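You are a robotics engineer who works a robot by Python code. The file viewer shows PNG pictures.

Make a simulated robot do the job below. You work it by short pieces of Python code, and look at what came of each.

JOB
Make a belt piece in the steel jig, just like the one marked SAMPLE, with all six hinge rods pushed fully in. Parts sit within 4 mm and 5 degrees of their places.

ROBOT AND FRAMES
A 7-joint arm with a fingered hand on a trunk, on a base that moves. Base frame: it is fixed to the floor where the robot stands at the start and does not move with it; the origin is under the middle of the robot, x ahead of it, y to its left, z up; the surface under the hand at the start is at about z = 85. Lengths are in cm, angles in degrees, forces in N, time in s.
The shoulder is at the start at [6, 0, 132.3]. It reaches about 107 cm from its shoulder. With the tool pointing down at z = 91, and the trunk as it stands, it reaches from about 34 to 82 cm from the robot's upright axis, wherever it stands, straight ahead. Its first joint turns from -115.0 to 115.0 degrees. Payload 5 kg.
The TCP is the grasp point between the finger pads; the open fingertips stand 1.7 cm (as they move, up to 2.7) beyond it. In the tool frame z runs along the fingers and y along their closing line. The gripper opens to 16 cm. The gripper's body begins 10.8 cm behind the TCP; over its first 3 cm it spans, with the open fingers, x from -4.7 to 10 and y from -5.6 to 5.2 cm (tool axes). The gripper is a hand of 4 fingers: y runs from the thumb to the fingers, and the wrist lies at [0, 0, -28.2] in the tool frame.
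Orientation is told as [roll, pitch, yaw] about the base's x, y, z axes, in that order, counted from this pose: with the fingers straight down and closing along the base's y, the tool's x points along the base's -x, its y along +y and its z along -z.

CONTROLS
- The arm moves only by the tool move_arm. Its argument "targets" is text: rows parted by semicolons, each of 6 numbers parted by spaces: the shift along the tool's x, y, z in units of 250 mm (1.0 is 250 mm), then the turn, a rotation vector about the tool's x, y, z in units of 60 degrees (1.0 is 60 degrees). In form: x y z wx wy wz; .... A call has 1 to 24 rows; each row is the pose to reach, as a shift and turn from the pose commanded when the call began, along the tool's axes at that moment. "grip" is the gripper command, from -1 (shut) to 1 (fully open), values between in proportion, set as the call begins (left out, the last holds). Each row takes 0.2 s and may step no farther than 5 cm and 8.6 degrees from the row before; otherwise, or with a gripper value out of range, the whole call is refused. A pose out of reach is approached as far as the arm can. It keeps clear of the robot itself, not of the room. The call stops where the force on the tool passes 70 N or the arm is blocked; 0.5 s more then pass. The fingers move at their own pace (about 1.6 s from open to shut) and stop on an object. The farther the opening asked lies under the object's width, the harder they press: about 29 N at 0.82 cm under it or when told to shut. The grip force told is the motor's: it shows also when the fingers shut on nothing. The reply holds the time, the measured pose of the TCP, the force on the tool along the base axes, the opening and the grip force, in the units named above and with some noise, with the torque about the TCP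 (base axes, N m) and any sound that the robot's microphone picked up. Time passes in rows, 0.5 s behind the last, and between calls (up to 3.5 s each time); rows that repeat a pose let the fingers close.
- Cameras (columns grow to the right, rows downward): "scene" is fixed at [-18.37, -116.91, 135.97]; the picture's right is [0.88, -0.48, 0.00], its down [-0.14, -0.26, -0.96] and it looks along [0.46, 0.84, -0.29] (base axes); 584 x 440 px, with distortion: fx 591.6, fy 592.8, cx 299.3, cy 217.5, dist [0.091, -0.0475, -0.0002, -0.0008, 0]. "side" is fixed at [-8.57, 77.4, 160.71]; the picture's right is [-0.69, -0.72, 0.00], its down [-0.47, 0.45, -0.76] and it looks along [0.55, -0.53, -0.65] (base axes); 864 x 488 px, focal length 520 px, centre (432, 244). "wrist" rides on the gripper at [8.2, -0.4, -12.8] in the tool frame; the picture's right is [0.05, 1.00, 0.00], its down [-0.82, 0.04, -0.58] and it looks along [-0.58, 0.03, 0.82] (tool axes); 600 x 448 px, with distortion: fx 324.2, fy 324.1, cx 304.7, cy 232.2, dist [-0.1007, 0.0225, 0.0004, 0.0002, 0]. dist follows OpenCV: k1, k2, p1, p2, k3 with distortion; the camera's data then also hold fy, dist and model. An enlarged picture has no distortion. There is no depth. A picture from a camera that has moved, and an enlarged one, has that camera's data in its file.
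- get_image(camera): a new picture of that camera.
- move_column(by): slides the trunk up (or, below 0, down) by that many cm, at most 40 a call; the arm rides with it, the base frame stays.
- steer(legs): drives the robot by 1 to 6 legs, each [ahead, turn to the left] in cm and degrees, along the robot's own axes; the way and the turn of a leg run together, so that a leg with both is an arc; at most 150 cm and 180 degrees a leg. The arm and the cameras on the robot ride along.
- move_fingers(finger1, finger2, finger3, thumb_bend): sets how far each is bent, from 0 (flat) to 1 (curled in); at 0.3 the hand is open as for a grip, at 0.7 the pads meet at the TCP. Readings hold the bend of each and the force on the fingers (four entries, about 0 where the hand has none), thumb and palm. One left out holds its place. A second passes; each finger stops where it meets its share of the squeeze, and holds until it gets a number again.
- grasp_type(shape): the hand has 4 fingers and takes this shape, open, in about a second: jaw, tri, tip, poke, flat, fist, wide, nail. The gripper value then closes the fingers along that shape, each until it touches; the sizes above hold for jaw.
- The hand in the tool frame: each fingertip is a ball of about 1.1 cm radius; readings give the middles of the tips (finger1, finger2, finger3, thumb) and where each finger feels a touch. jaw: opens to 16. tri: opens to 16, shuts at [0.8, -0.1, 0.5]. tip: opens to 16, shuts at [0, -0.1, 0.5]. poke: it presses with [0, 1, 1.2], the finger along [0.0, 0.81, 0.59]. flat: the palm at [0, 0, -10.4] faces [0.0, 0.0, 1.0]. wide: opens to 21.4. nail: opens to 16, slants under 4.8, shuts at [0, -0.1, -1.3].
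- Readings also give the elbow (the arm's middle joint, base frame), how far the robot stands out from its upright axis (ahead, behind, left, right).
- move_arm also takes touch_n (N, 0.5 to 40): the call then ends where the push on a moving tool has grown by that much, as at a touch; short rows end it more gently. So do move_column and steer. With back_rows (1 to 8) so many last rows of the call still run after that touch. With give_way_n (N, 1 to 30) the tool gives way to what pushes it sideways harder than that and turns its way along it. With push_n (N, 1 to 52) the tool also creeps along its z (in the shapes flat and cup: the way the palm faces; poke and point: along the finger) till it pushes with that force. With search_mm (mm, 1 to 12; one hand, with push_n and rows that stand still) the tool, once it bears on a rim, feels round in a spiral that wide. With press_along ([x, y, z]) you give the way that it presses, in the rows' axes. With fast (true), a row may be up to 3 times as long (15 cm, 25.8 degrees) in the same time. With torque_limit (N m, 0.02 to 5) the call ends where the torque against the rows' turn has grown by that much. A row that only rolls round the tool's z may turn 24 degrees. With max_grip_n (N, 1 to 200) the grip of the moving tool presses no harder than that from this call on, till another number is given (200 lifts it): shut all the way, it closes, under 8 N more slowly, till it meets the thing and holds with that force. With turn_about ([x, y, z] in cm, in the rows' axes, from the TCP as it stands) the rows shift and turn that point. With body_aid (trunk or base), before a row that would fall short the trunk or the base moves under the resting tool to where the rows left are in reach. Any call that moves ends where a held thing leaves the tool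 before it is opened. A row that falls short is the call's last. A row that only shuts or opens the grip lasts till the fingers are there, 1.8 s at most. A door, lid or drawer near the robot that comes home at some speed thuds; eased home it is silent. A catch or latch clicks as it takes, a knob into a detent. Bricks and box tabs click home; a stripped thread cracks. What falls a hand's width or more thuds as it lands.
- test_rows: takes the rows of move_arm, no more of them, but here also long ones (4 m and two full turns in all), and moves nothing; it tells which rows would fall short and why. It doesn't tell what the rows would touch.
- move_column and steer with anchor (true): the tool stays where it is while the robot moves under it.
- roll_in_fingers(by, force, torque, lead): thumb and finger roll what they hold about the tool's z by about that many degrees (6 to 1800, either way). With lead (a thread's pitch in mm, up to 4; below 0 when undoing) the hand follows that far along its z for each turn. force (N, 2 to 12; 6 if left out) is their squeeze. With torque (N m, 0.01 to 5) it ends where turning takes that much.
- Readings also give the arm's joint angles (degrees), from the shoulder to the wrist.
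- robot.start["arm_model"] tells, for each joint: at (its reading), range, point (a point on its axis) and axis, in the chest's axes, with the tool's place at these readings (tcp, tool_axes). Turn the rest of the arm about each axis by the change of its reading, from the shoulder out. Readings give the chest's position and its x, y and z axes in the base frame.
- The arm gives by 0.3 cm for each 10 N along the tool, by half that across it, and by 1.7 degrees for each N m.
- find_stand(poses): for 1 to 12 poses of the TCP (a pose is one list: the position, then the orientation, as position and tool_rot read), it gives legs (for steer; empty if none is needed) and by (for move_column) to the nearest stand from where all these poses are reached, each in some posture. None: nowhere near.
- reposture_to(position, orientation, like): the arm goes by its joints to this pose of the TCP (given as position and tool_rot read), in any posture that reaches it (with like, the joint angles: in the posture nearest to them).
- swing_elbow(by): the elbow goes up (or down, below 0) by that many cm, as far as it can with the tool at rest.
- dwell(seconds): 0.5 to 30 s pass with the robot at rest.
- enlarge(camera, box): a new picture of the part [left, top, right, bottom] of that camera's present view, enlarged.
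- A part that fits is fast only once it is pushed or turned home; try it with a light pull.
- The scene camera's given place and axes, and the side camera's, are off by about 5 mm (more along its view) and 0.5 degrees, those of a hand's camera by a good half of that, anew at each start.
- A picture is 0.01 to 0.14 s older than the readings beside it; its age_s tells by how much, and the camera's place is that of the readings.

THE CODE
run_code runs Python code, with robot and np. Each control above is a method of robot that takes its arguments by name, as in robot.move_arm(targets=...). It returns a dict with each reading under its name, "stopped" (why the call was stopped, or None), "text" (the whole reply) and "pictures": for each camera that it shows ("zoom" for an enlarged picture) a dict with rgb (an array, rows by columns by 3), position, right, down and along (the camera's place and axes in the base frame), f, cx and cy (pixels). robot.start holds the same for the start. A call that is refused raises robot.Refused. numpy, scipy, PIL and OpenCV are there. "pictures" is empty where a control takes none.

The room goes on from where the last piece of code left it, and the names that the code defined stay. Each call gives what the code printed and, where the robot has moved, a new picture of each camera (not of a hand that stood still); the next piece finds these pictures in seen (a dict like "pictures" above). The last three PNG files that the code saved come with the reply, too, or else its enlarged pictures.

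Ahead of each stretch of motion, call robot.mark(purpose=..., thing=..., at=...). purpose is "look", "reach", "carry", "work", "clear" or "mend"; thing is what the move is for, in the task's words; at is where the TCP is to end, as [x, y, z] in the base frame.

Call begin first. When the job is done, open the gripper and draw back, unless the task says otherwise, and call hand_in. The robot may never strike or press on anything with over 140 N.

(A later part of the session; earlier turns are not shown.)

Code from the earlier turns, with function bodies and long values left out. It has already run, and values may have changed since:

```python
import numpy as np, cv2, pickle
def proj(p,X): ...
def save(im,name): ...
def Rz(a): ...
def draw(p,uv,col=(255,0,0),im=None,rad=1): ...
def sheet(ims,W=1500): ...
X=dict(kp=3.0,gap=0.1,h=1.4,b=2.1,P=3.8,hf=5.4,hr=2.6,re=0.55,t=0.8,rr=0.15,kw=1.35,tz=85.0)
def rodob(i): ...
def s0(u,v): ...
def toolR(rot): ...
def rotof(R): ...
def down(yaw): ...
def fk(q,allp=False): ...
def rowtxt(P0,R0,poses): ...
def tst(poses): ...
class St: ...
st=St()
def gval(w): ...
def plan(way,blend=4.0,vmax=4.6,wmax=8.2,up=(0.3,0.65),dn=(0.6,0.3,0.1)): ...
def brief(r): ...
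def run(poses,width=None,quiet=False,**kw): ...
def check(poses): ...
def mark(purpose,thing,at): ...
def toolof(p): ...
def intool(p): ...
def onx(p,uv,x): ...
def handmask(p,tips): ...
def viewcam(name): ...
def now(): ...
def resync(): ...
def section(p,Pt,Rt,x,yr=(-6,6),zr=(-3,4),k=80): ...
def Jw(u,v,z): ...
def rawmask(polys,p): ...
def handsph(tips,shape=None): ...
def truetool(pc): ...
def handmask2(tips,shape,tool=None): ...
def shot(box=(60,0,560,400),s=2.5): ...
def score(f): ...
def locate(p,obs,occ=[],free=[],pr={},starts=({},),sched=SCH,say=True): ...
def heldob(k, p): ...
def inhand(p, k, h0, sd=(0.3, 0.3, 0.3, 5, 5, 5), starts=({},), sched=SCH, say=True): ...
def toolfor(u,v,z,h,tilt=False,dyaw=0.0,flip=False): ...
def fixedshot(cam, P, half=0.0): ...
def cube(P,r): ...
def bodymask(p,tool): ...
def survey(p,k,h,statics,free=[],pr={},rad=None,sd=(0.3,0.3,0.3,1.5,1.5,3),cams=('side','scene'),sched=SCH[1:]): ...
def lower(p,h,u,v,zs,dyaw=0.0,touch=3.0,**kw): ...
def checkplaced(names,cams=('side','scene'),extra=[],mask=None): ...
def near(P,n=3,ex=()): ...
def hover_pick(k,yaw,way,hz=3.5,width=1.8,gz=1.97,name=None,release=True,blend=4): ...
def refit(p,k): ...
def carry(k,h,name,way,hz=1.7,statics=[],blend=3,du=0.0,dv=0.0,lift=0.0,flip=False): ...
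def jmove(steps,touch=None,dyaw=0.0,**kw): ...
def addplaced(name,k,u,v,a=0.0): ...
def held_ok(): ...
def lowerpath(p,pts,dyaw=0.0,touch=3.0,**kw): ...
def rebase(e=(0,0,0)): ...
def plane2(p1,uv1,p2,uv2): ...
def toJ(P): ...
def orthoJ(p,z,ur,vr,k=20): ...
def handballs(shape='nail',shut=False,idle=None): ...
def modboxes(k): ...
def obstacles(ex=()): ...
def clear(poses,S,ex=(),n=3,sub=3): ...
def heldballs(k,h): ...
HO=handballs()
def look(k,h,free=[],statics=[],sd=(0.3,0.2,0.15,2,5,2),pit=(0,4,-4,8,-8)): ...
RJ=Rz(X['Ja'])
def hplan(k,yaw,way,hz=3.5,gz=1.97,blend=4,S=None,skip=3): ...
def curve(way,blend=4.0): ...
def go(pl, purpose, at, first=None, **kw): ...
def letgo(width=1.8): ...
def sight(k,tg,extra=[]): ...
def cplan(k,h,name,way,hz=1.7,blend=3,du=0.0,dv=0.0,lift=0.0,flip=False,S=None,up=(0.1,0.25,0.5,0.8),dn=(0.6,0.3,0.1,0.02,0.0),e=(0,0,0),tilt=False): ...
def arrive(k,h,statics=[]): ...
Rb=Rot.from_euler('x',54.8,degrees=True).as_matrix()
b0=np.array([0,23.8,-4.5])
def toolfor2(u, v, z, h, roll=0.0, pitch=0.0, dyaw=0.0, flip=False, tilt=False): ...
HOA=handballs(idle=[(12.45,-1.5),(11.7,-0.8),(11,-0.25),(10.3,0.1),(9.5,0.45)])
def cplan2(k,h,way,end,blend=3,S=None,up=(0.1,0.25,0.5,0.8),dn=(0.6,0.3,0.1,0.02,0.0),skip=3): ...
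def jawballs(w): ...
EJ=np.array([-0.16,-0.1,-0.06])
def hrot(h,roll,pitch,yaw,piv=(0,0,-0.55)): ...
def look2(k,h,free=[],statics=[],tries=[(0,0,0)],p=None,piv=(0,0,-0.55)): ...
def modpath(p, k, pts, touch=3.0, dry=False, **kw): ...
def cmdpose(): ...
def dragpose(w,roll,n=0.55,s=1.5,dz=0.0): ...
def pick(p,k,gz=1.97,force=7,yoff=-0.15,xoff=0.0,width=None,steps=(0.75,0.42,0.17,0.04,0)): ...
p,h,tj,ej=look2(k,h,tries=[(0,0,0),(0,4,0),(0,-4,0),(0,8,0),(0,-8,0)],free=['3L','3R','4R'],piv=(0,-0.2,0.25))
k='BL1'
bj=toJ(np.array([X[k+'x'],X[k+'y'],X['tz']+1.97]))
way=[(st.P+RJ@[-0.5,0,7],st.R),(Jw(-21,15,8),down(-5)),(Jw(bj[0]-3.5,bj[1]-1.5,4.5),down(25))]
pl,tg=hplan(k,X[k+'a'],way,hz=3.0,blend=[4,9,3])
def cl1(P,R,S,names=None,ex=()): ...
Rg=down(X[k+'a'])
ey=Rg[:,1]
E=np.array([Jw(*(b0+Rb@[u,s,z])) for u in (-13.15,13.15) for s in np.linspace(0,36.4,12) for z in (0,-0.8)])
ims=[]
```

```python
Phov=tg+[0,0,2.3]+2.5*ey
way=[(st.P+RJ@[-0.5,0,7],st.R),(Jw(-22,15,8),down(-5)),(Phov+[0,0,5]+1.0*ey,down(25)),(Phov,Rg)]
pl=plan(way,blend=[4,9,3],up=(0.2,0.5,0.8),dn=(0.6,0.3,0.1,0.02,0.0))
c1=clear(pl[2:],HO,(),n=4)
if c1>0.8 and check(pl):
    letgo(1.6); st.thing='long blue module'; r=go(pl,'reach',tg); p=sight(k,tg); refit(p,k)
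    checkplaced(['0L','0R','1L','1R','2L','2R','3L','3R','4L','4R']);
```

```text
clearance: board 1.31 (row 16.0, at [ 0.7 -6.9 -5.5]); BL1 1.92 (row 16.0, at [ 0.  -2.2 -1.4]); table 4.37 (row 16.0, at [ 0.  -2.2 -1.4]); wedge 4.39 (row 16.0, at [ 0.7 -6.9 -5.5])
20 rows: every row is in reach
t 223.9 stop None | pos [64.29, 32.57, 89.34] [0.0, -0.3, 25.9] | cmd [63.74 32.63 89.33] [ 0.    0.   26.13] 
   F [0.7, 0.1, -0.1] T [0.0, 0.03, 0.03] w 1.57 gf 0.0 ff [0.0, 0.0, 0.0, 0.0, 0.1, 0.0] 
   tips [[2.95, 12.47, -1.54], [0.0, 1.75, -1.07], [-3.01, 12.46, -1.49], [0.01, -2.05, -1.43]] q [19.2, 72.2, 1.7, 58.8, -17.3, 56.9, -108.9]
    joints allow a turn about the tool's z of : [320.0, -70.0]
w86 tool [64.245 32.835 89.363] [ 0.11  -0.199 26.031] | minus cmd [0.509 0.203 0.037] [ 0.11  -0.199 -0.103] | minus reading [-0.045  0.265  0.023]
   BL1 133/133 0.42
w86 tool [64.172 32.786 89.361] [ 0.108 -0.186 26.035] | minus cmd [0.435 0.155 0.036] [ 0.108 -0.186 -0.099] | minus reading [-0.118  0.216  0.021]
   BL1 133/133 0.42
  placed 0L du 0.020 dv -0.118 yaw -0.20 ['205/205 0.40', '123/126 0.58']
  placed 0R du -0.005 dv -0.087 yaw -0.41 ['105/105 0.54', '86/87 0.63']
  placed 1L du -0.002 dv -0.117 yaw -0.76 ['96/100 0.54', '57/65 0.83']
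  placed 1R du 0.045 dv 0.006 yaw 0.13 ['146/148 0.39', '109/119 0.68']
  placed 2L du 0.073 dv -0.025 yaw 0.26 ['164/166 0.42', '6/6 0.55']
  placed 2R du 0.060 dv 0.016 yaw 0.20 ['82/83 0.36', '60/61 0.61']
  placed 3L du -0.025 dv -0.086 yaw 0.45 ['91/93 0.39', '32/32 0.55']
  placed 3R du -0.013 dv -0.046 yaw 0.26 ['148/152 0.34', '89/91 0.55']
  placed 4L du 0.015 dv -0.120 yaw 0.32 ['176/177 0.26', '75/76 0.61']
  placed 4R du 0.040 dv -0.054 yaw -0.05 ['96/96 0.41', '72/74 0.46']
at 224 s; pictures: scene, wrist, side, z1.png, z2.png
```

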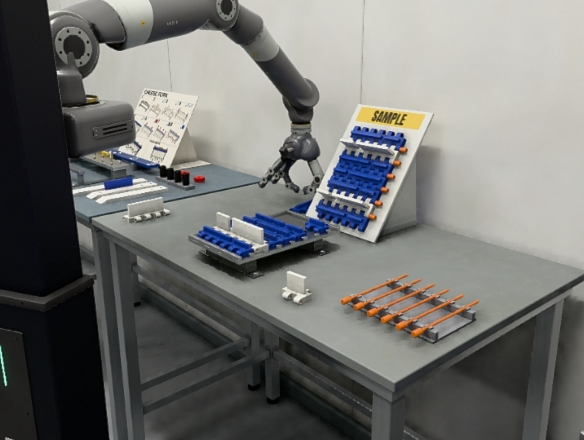

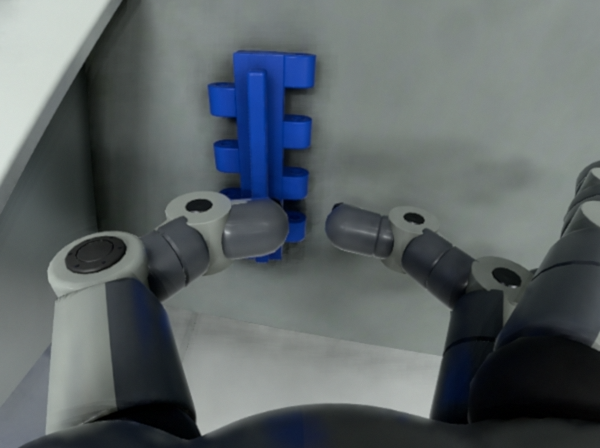

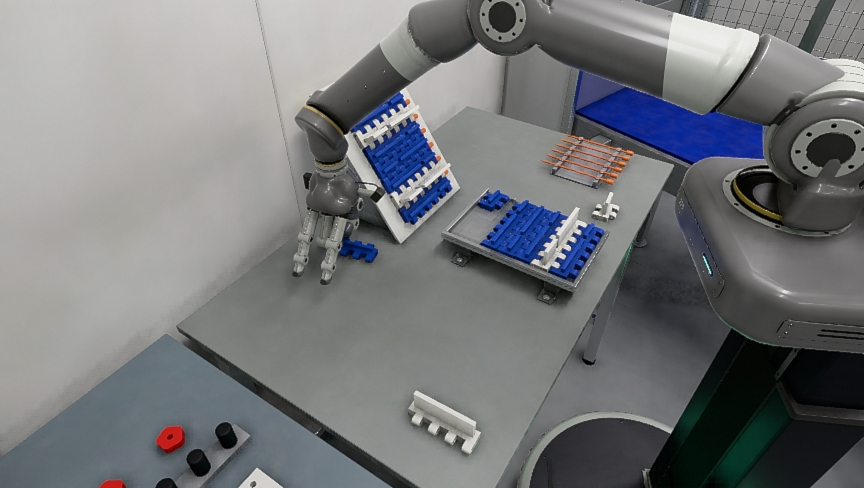

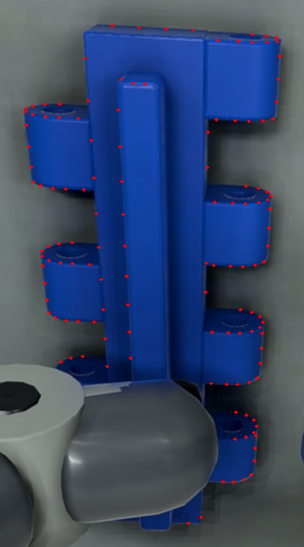

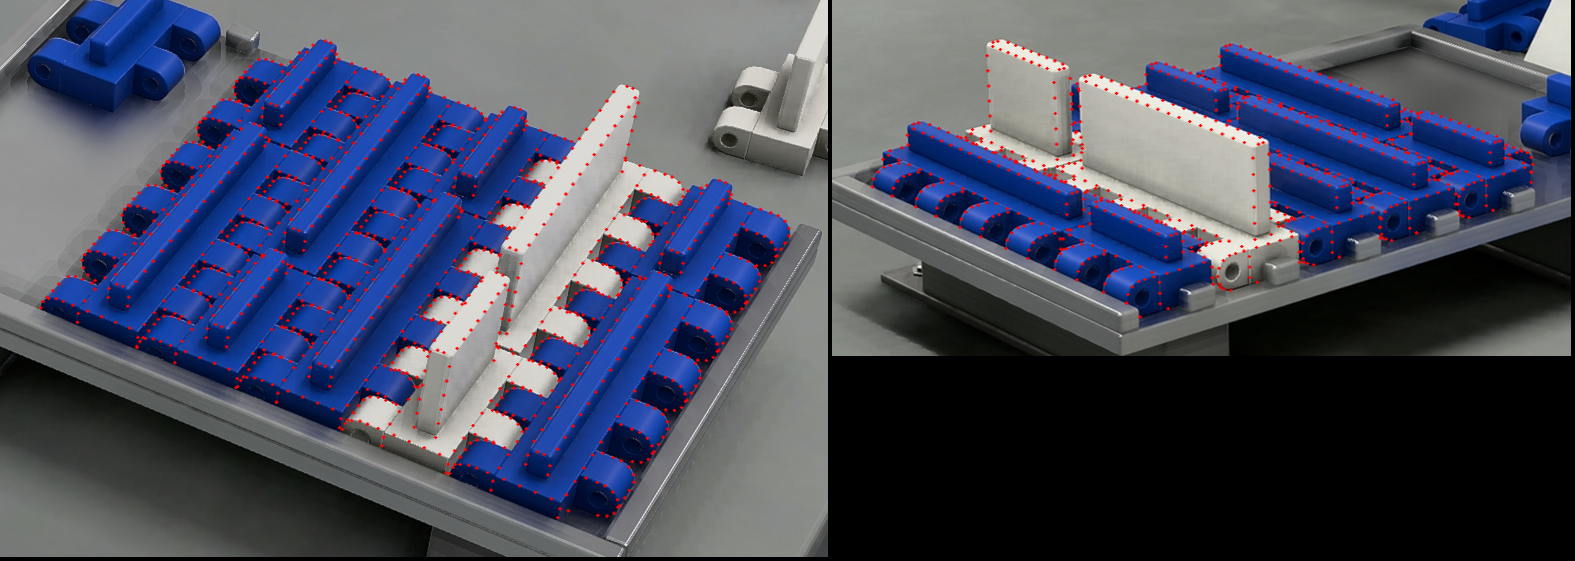

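```python
st.P,st.R=p['tool']; Rg=down(X[k+'a']); ey=Rg[:,1]
tg=np.array([X[k+'x'],X[k+'y'],X['tz']+1.97])-Rz(X[k+'a'])@[-0.15,-0.15,0]
ps=[(tg+[0,0,dz]+o*ey,Rg) for dz,o in ((1.75,2.1),(1.15,1.45),(0.8,0.6),(0.45,0.1),(0.12,0),(0,0))]
clear(ps,HO,(),n=3)
r=run(ps,quiet=True); print(r['stopped'])
r=run([(st.P,st.R)],width=0,max_grip_n=7)
q=shot((200,50,420,290),3.5); h=inhand(q,k,[-0.15,-0.2,-1.97,0,0,0],sd=(0.3,0.3,0.15,2,2,3)); save(q['hfit'].show(q,pad=100),'z1.png'); print(held_ok())
```

```text
clearance: BL1 0.59 (row 5.0, at [ 0.  -2.2 -1.4]); board 0.64 (row 2.0, at [ 0.7 -6.9 -5.5]); table 2.07 (row 5.0, at [ 0.  -2.2 -1.4])
None
t 226.8 stop None | pos [64.88, 30.47, 87.03] [-0.2, 0.1, 25.9] | cmd [64.83 30.54 87.03] [ 0.    0.   26.15] 
   F [-0.8, 0.1, 0.7] T [0.0, -0.01, 0.01] w 0.12 gf 6.5 ff [0.0, 4.8, 0.1, 0.0, 4.6, 0.1] 
   tips [[3.02, 11.5, -0.8], [0.05, 1.04, -1.2], [-3.02, 11.5, -0.73], [0.03, -1.51, -1.42]] q [20.9, 75.1, 1.7, 56.8, -17.5, 56.3, -110.2]
    mean force : [-0.19, 0.11, 0.16]
    touch : [None, [0.04, 0.12, -0.31], None, [0.02, -0.6, -0.32]]
    joints allow a turn about the tool's z of : [320.0, -70.0]
w87 in hand [-0.135 -0.177 -1.857  0.302 -0.351 -0.067] sd [0.016 0.011 0.031 0.34  0.312 0.097] 132 / 132 0.75 px
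True
at 227 s; pictures: scene, wrist, side, z1.png
```

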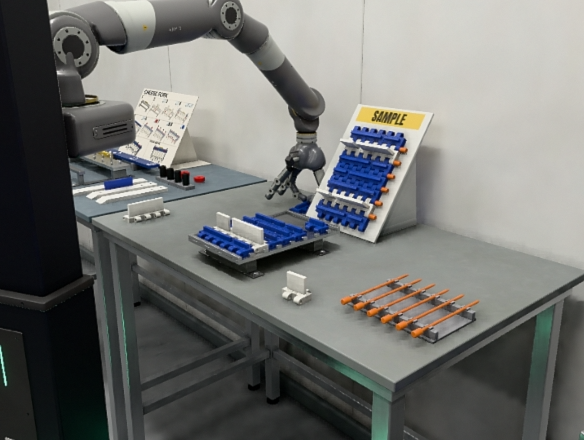

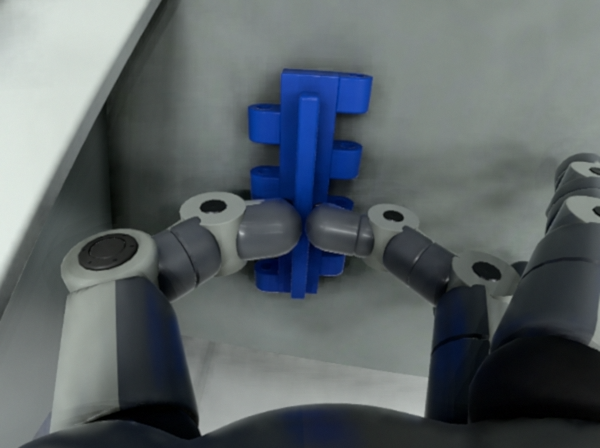

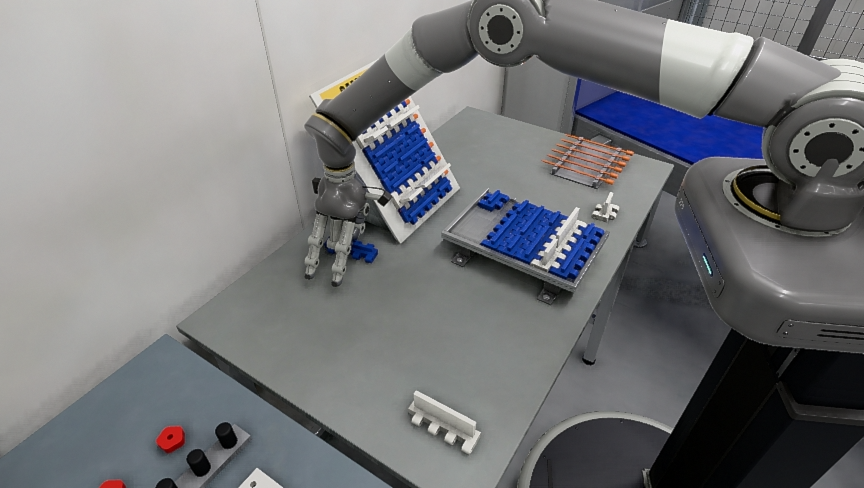

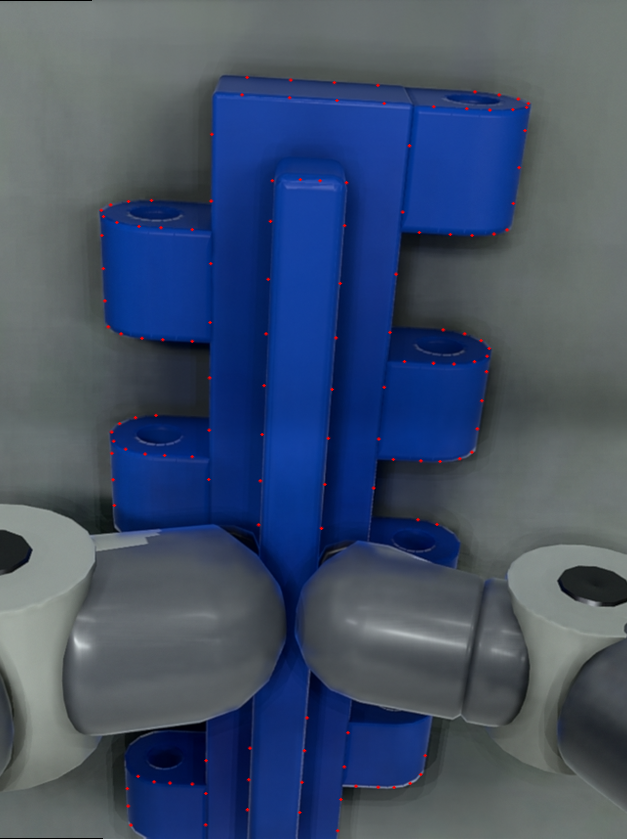

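```python
rebase(np.array([-0.1,0.1,0])); P0=st.P.copy()
e=np.array([-0.1,0.1,0])-EJ
Ph,Rh_=toolfor2(-3.08,11.45,2.0,h,roll=11); Ph=Ph+e
way=[(P0+[0,0,0.9]+0.2*ey,st.R),(P0+[0,0,1.8]+2.6*ey,st.R),(Jw(-25,25,6),down(20)),(Jw(-17,11,9),down(-30)),(Ph+RJ@[-0.5,-1.5,4.5],Rh_)]
pl,ok=cplan2(k,h,way,(Ph,Rh_),blend=[0.6,1.5,5,8,3],up=(0.06,0.14,0.25,0.4,0.7),skip=0); print(ok)
```

```text
clearance: table 0.64 (row 0.0, at [-3.   9.5  0.4]); board 0.71 (row 1.0, at [ 0.7 -6.3 -5.5]); sample rib 1.52 (row 21.0, at [-3.  11.7 -0.8])
   clearance: 6R 4.32 (row 13.0, at [-5.2 -0.2  1.2]); 4L 4.57 (row 13.0, at [ 4.1 -2.1  1.2]); table 4.62 (row 0.0, at [-5.2  1.7  1.2])
23 rows every row is in reach
True
at 227 s; pictures: scene, wrist, side
```

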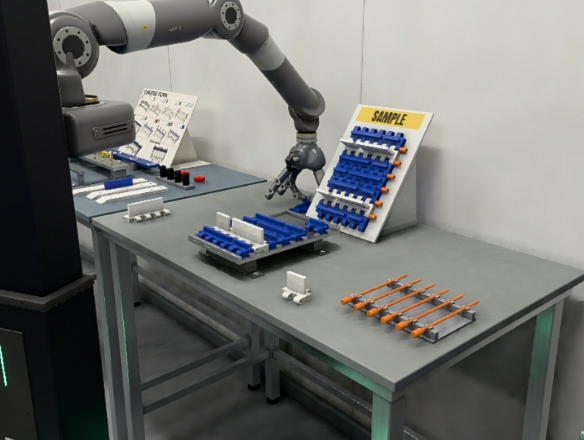

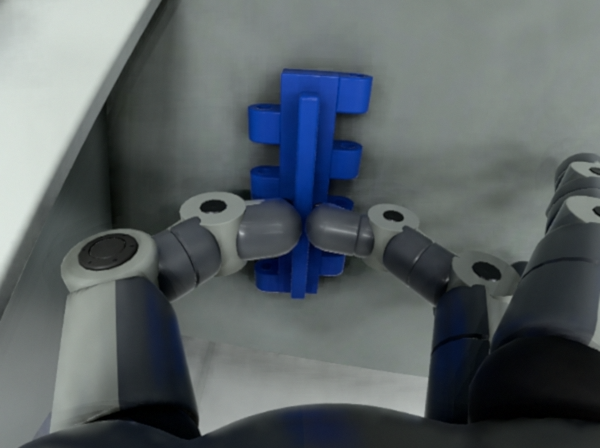

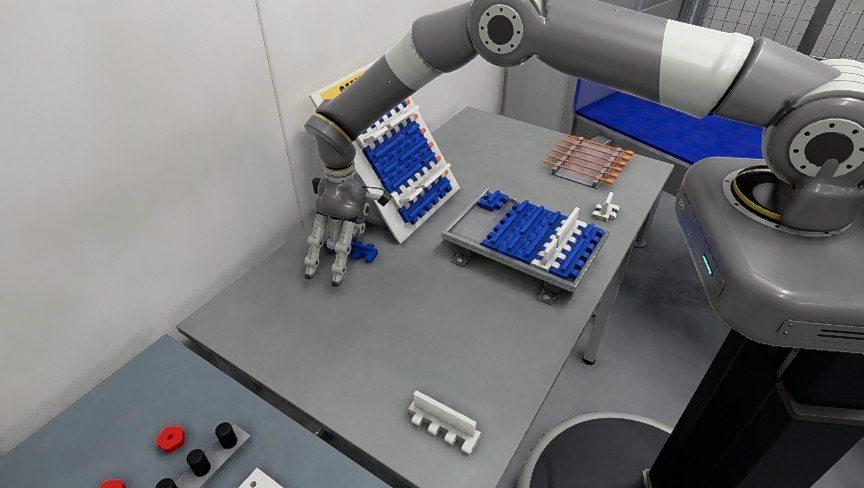

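```python
Ph,Rh_=toolfor2(-3.1,11.5,2.05,h,roll=12); Ph=Ph+e; way[-1]=(Ph+RJ@[-0.5,-1.5,4.5],Rh_)
pl,ok=cplan2(k,h,way,(Ph,Rh_),blend=[0.6,1.5,5,8,3],up=(0.06,0.14,0.25,0.4,0.7),skip=0)
if ok:
    r=go(pl,'carry',Ph-[0,0,1.5]); print(held_ok()); p,h,tj,ej=look2(k,h,tries=[(0,0,0),(0,3,0),(0,-3,0)],free=['6R'],piv=(0,-0.2,0.25))
```

```text
clearance: table 0.64 (row 0.0, at [-3.   9.5  0.4]); board 0.71 (row 1.0, at [ 0.7 -6.3 -5.5]); sample rib 1.68 (row 21.0, at [-3.  11.  -0.2])
   clearance: 6R 4.37 (row 13.0, at [-5.2 -2.1  1.2]); 4L 4.60 (row 13.0, at [ 4.1 -2.1  1.2]); table 4.63 (row 0.0, at [-5.2  1.7  1.2])
23 rows every row is in reach
t 231.5 stop None | pos [48.87, 8.76, 94.2] [12.2, 0.0, -76.8] | cmd [48.73  9.16 93.96] [ 12.    -0.01 -77.19] 
   F [-0.4, -0.1, -0.9] T [0.0, 0.0, 0.03] w 0.07 gf 6.9 ff [0.0, 4.6, 0.1, 0.1, 4.7, 0.1] 
   tips [[3.03, 9.83, 0.32], [0.0, 0.93, -1.23], [-3.01, 9.89, 0.34], [0.03, -1.51, -1.42]] q [37.7, 42.9, -1.6, 120.0, 33.2, 7.3, -48.8]
    touch : [None, [-0.16, 0.26, -0.29], None, [-0.02, -0.67, -0.15]]
    joints allow a turn about the tool's z of : [270.0, -220.0]
True
w88 tool [48.748  8.644 93.957] [ 12.26   -0.039 -76.885] minus cmd [ 0.022 -0.521 -0.003] minus reading [-0.122 -0.116 -0.243]
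   in hand [-0.136 -0.152 -1.885  1.153 -0.25  -0.214] 
   in jig [-2.771 11.547  2.085] [13.413 -0.238  0.107]
   w88 held 144/144 0.43; w88 J 73/79 0.65; w88 2R 11/11 0.50; w88 2L 40/40 0.67; w88 3L 90/90 0.96; w88 3R 37/38 0.82; w88 4R 26/26 0.47; w88 6R 82/82 0.63; w88 1R 22/23 0.37; w88 4L 130/131 1.03; side held 147/151 0.39; side 6R 20/20 0.53; scene held 124/125 0.41; scene 6R 95/95 0.48
    6R du -0.020 dv -0.498 yaw -0.37
at 232 s; pictures: scene, wrist, side, z1.png
```

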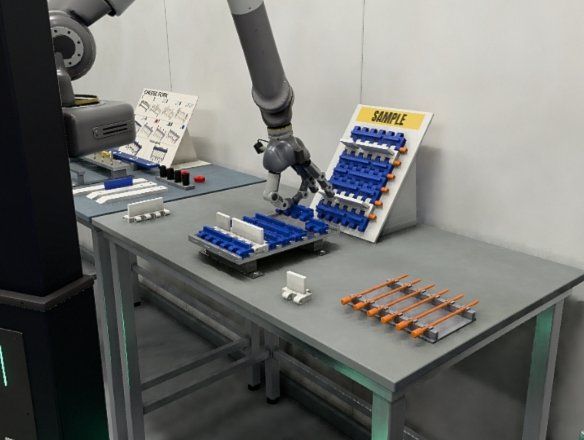

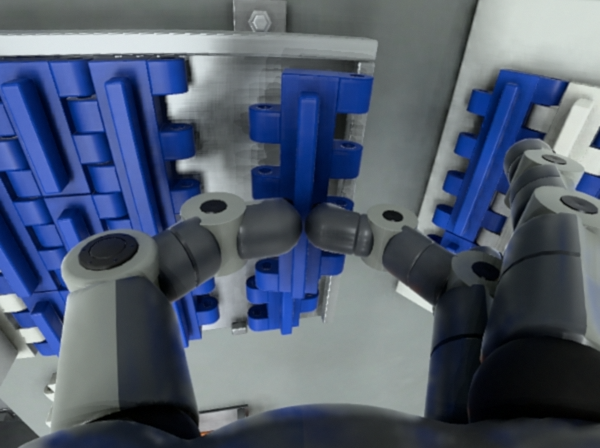

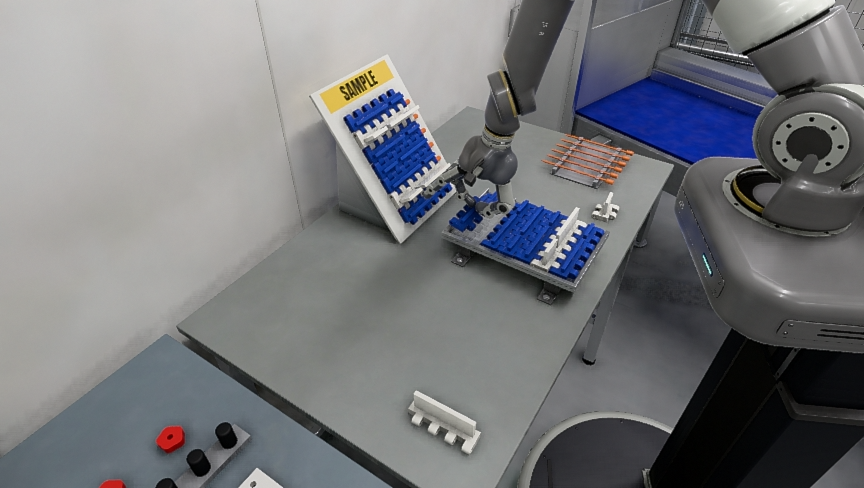

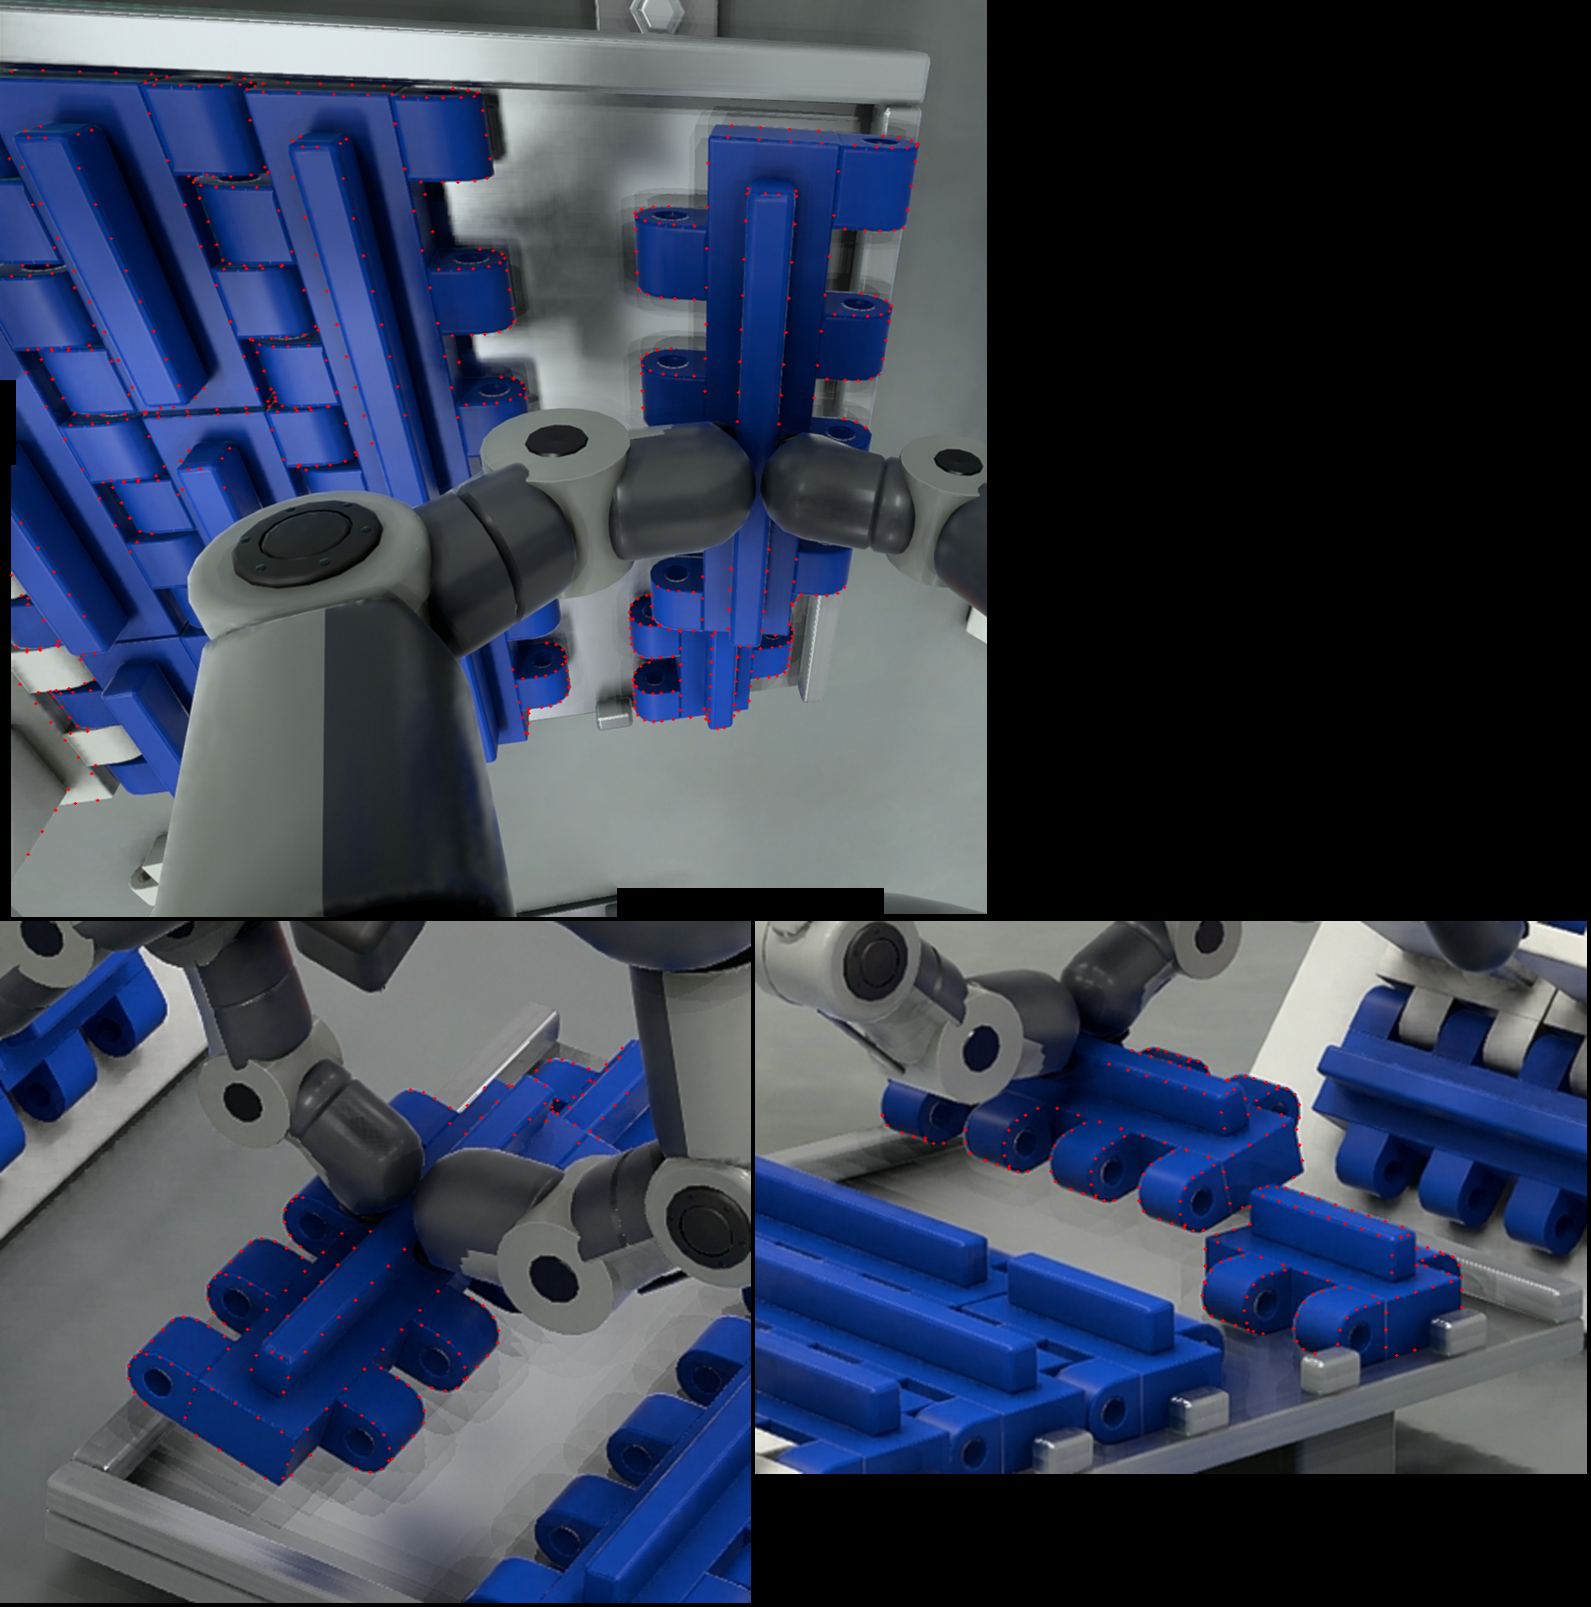

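```python
r=lowerpath(p,[(-3.02,11.55,2.05),(-3.16,11.56,1.93),(-3.16,11.57,1.6),(-3.05,11.58,1.4),(-2.93,11.58,1.32)],touch=3)
p,h,tj,ej=look2(k,h,tries=[(0,0,0),(0,3,0),(0,-3,0)],free=['6R'],piv=(0,-0.2,0.25))
```

```text
t 232.8 stop None | pos [48.94, 8.94, 93.22] [12.2, 0.0, -76.8] | cmd [48.74  8.81 93.19] [ 12.26  -0.04 -76.99] 
   F [0.2, -0.3, -0.9] T [0.0, 0.02, 0.01] w 0.06 gf 7.2 ff [0.0, 5.4, 0.0, 0.1, 5.7, 0.1] 
   tips [[3.03, 9.83, 0.32], [0.0, 0.93, -1.23], [-3.05, 9.58, 0.3], [0.0, -1.37, -1.43]] q [38.1, 44.0, -0.8, 119.6, 33.5, 6.2, -48.6]
    touch : [None, [-0.07, 0.2, -0.33], None, [-0.09, -0.66, -0.13]]
    joints allow a turn about the tool's z of : [270.0, -220.0]
w89 tool [48.771  8.907 93.199] [ 12.259  -0.049 -76.873] minus cmd [0.026 0.1   0.008] minus reading [-0.169 -0.033 -0.021]
   in hand [-0.135 -0.191 -1.886 -0.05  -0.243 -0.271] 
   in jig [-3.022 11.589  1.319] [12.208 -0.229  0.066]
   w89 held 133/133 0.61; w89 J 74/81 0.74; w89 2R 20/20 0.83; w89 2L 32/32 0.71; w89 3L 86/86 0.88; w89 3R 29/30 0.73; w89 4R 32/32 0.59; w89 6R 103/103 0.51; w89 1R 20/22 0.43; w89 4L 118/119 0.97; side held 147/151 0.39; side 6R 27/27 0.50; scene held 118/119 0.42; scene 6R 94/95 0.45
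    6R du -0.024 dv -0.502 yaw -0.40
at 233 s; pictures: scene, wrist, side, z1.png
```

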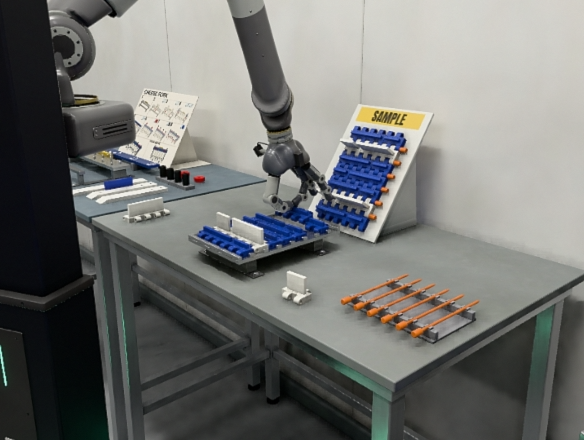

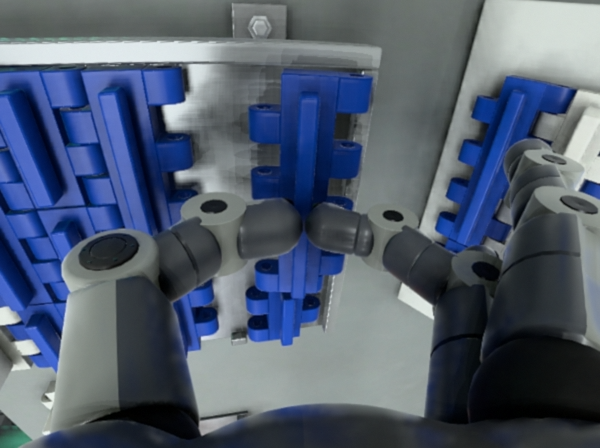

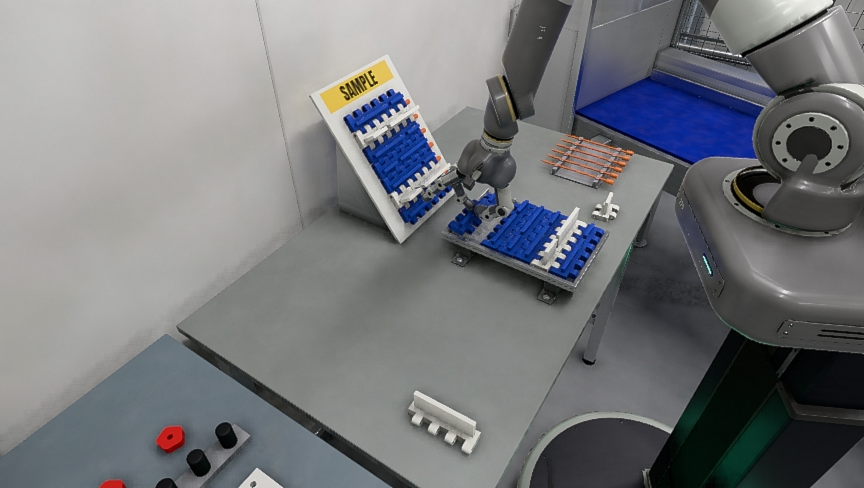

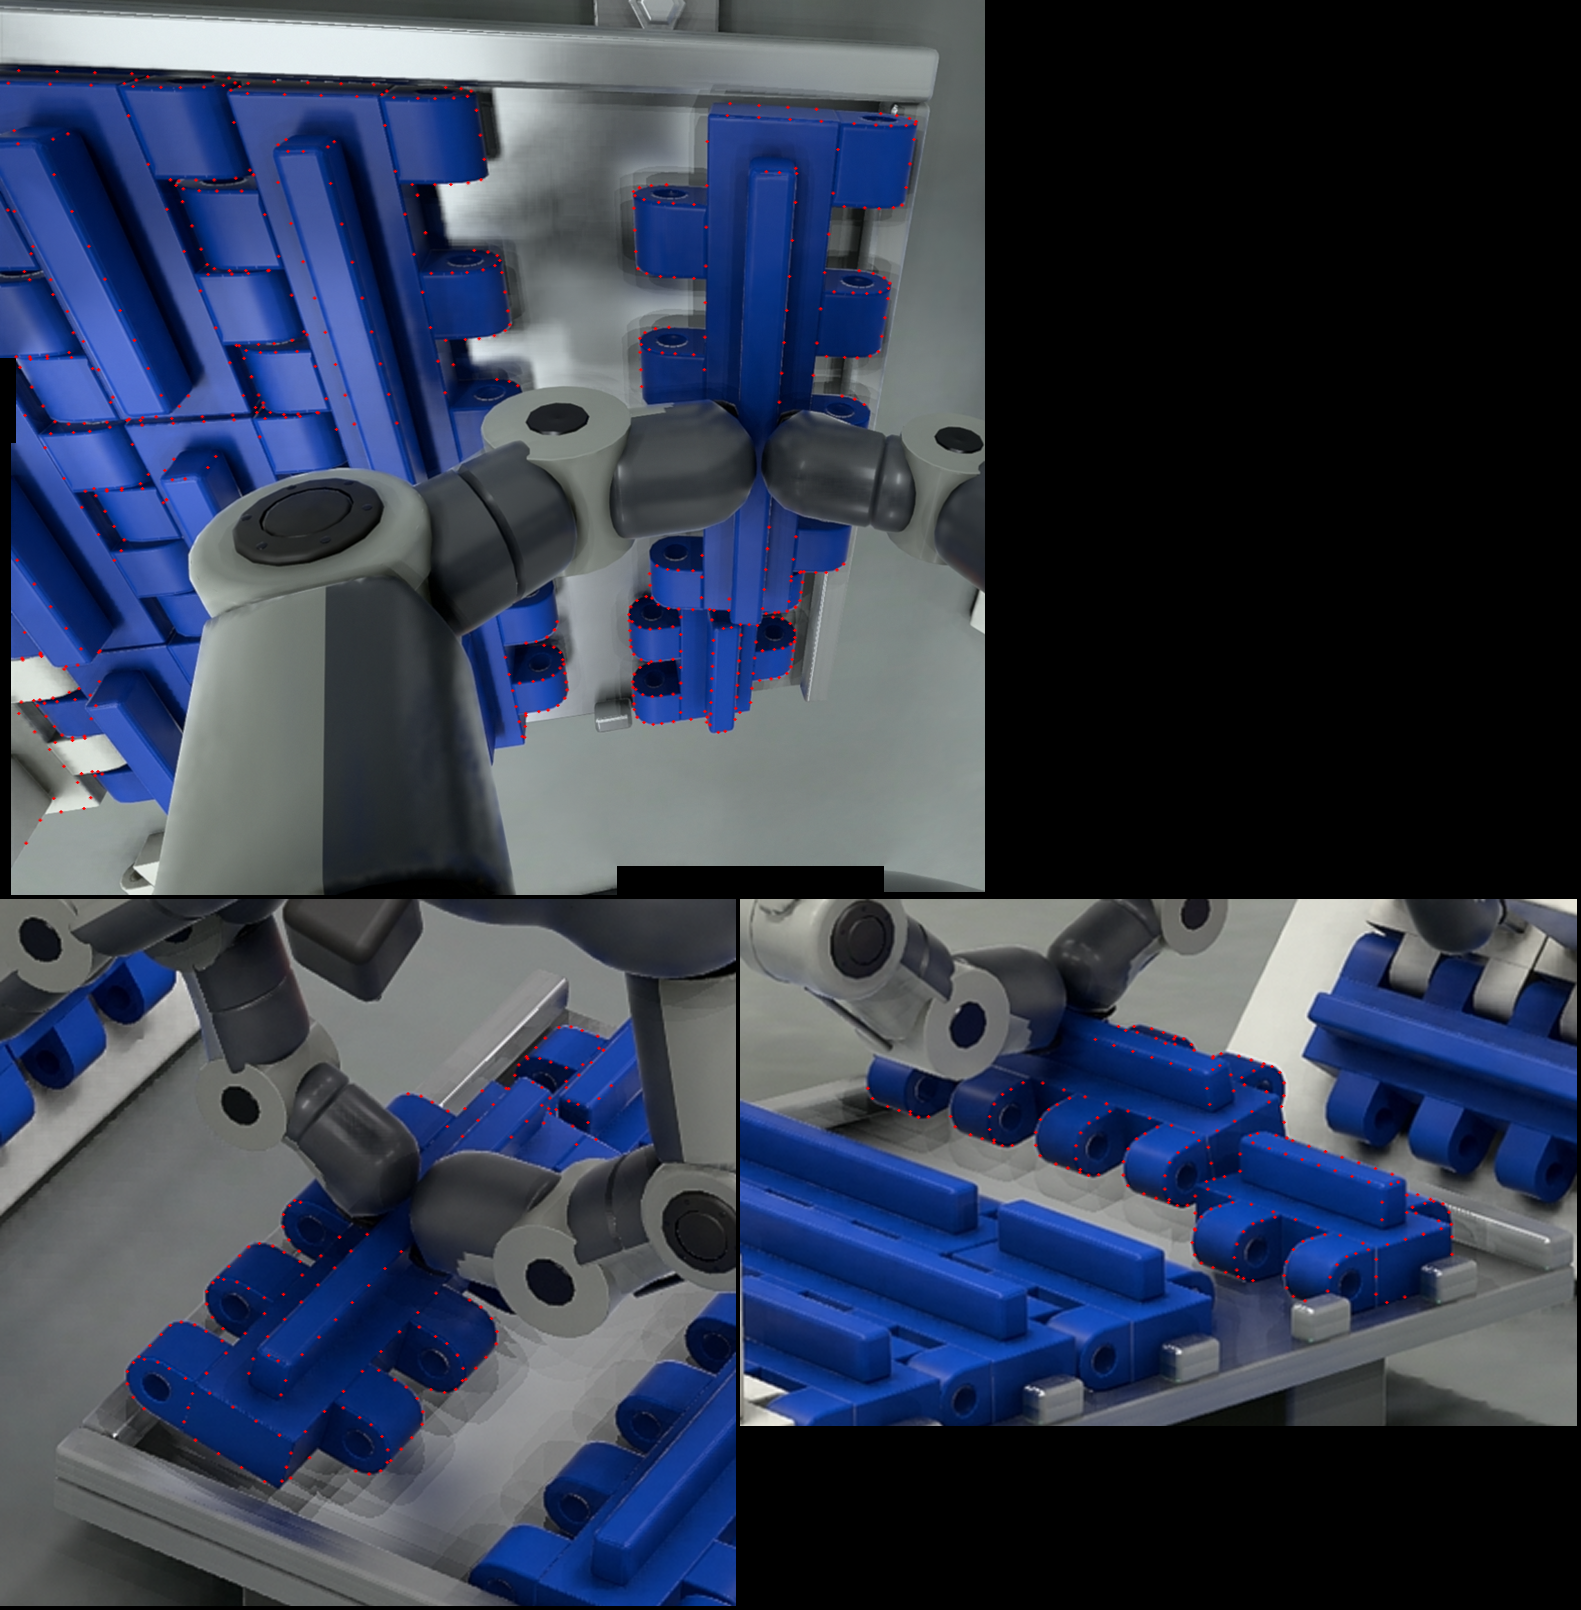

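```python
r=lowerpath(p,[(-2.93,11.59,1.26),(-2.92,11.6,1.0),(-2.95,11.61,0.7),(-2.98,11.62,0.47)],touch=3)
p,h,tj,ej=look2(k,h,tries=[(0,0,0),(0,3,0),(0,-3,0),(0,6,0),(0,-6,0)],free=['6R'],piv=(0,-0.2,0.25))
clear([p['tool'],(p['tool'][0]+[0,0,5],p['tool'][1])],HOA,(k,),n=4,sub=12);
```

```text
t 234.1 stop None | pos [48.98, 9.13, 92.26] [12.2, -0.1, -77.4] | cmd [48.81  8.87 92.35] [ 12.26  -0.05 -76.94] 
   F [0.3, -0.3, -0.3] T [-0.02, -0.01, 0.0] w 0.02 gf 6.6 ff [0.0, 6.0, 0.1, 0.0, 5.7, 0.0] 
   tips [[3.03, 9.83, 0.32], [-0.03, 0.92, -1.12], [-2.99, 9.52, 0.36], [0.0, -1.37, -1.43]] q [38.7, 45.4, 0.0, 119.2, 34.0, 5.0, -48.1]
    touch : [None, [-0.16, 0.15, -0.32], None, [0.0, -0.55, -0.26]]
    joints allow a turn about the tool's z of : [270.0, -220.0]
w90 tool [48.823  8.903 92.247] [ 12.276   0.018 -77.347] minus cmd [ 0.012  0.03  -0.104] minus reading [-0.157 -0.227 -0.013]
   in hand [-0.133 -0.333 -1.891 -4.651 -0.354 -0.176] 
   in jig [-3.004 11.503  0.332] [ 7.625 -0.29  -0.34 ]
   w90 held 129/129 0.60; w90 J 72/78 0.64; w90 2R 26/26 0.61; w90 2L 25/25 0.75; w90 3L 70/70 0.72; w90 3R 25/26 0.60; w90 4R 29/30 0.75; w90 6R 114/114 0.44; w90 1R 18/19 0.57; w90 4L 111/112 1.07; side held 143/145 0.61; side 6R 32/32 0.46; scene held 106/106 0.45; scene 6R 92/95 0.55
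    6R du 0.007 dv -0.506 yaw -0.43
   clearance: sample rib 0.63 (row 0.0, at [ 3.  11.7 -0.8]); 4L 0.70 (row 0.0, at [ 0.  -4.6 -2.1]); plate 1.80 (row 0.0, at [ 0.  -2.2 -1.4]); rail 2.11 (row 0.0, at [ 0.   1.9 -1.2])
at 234 s; pictures: scene, wrist, side, z1.png
```

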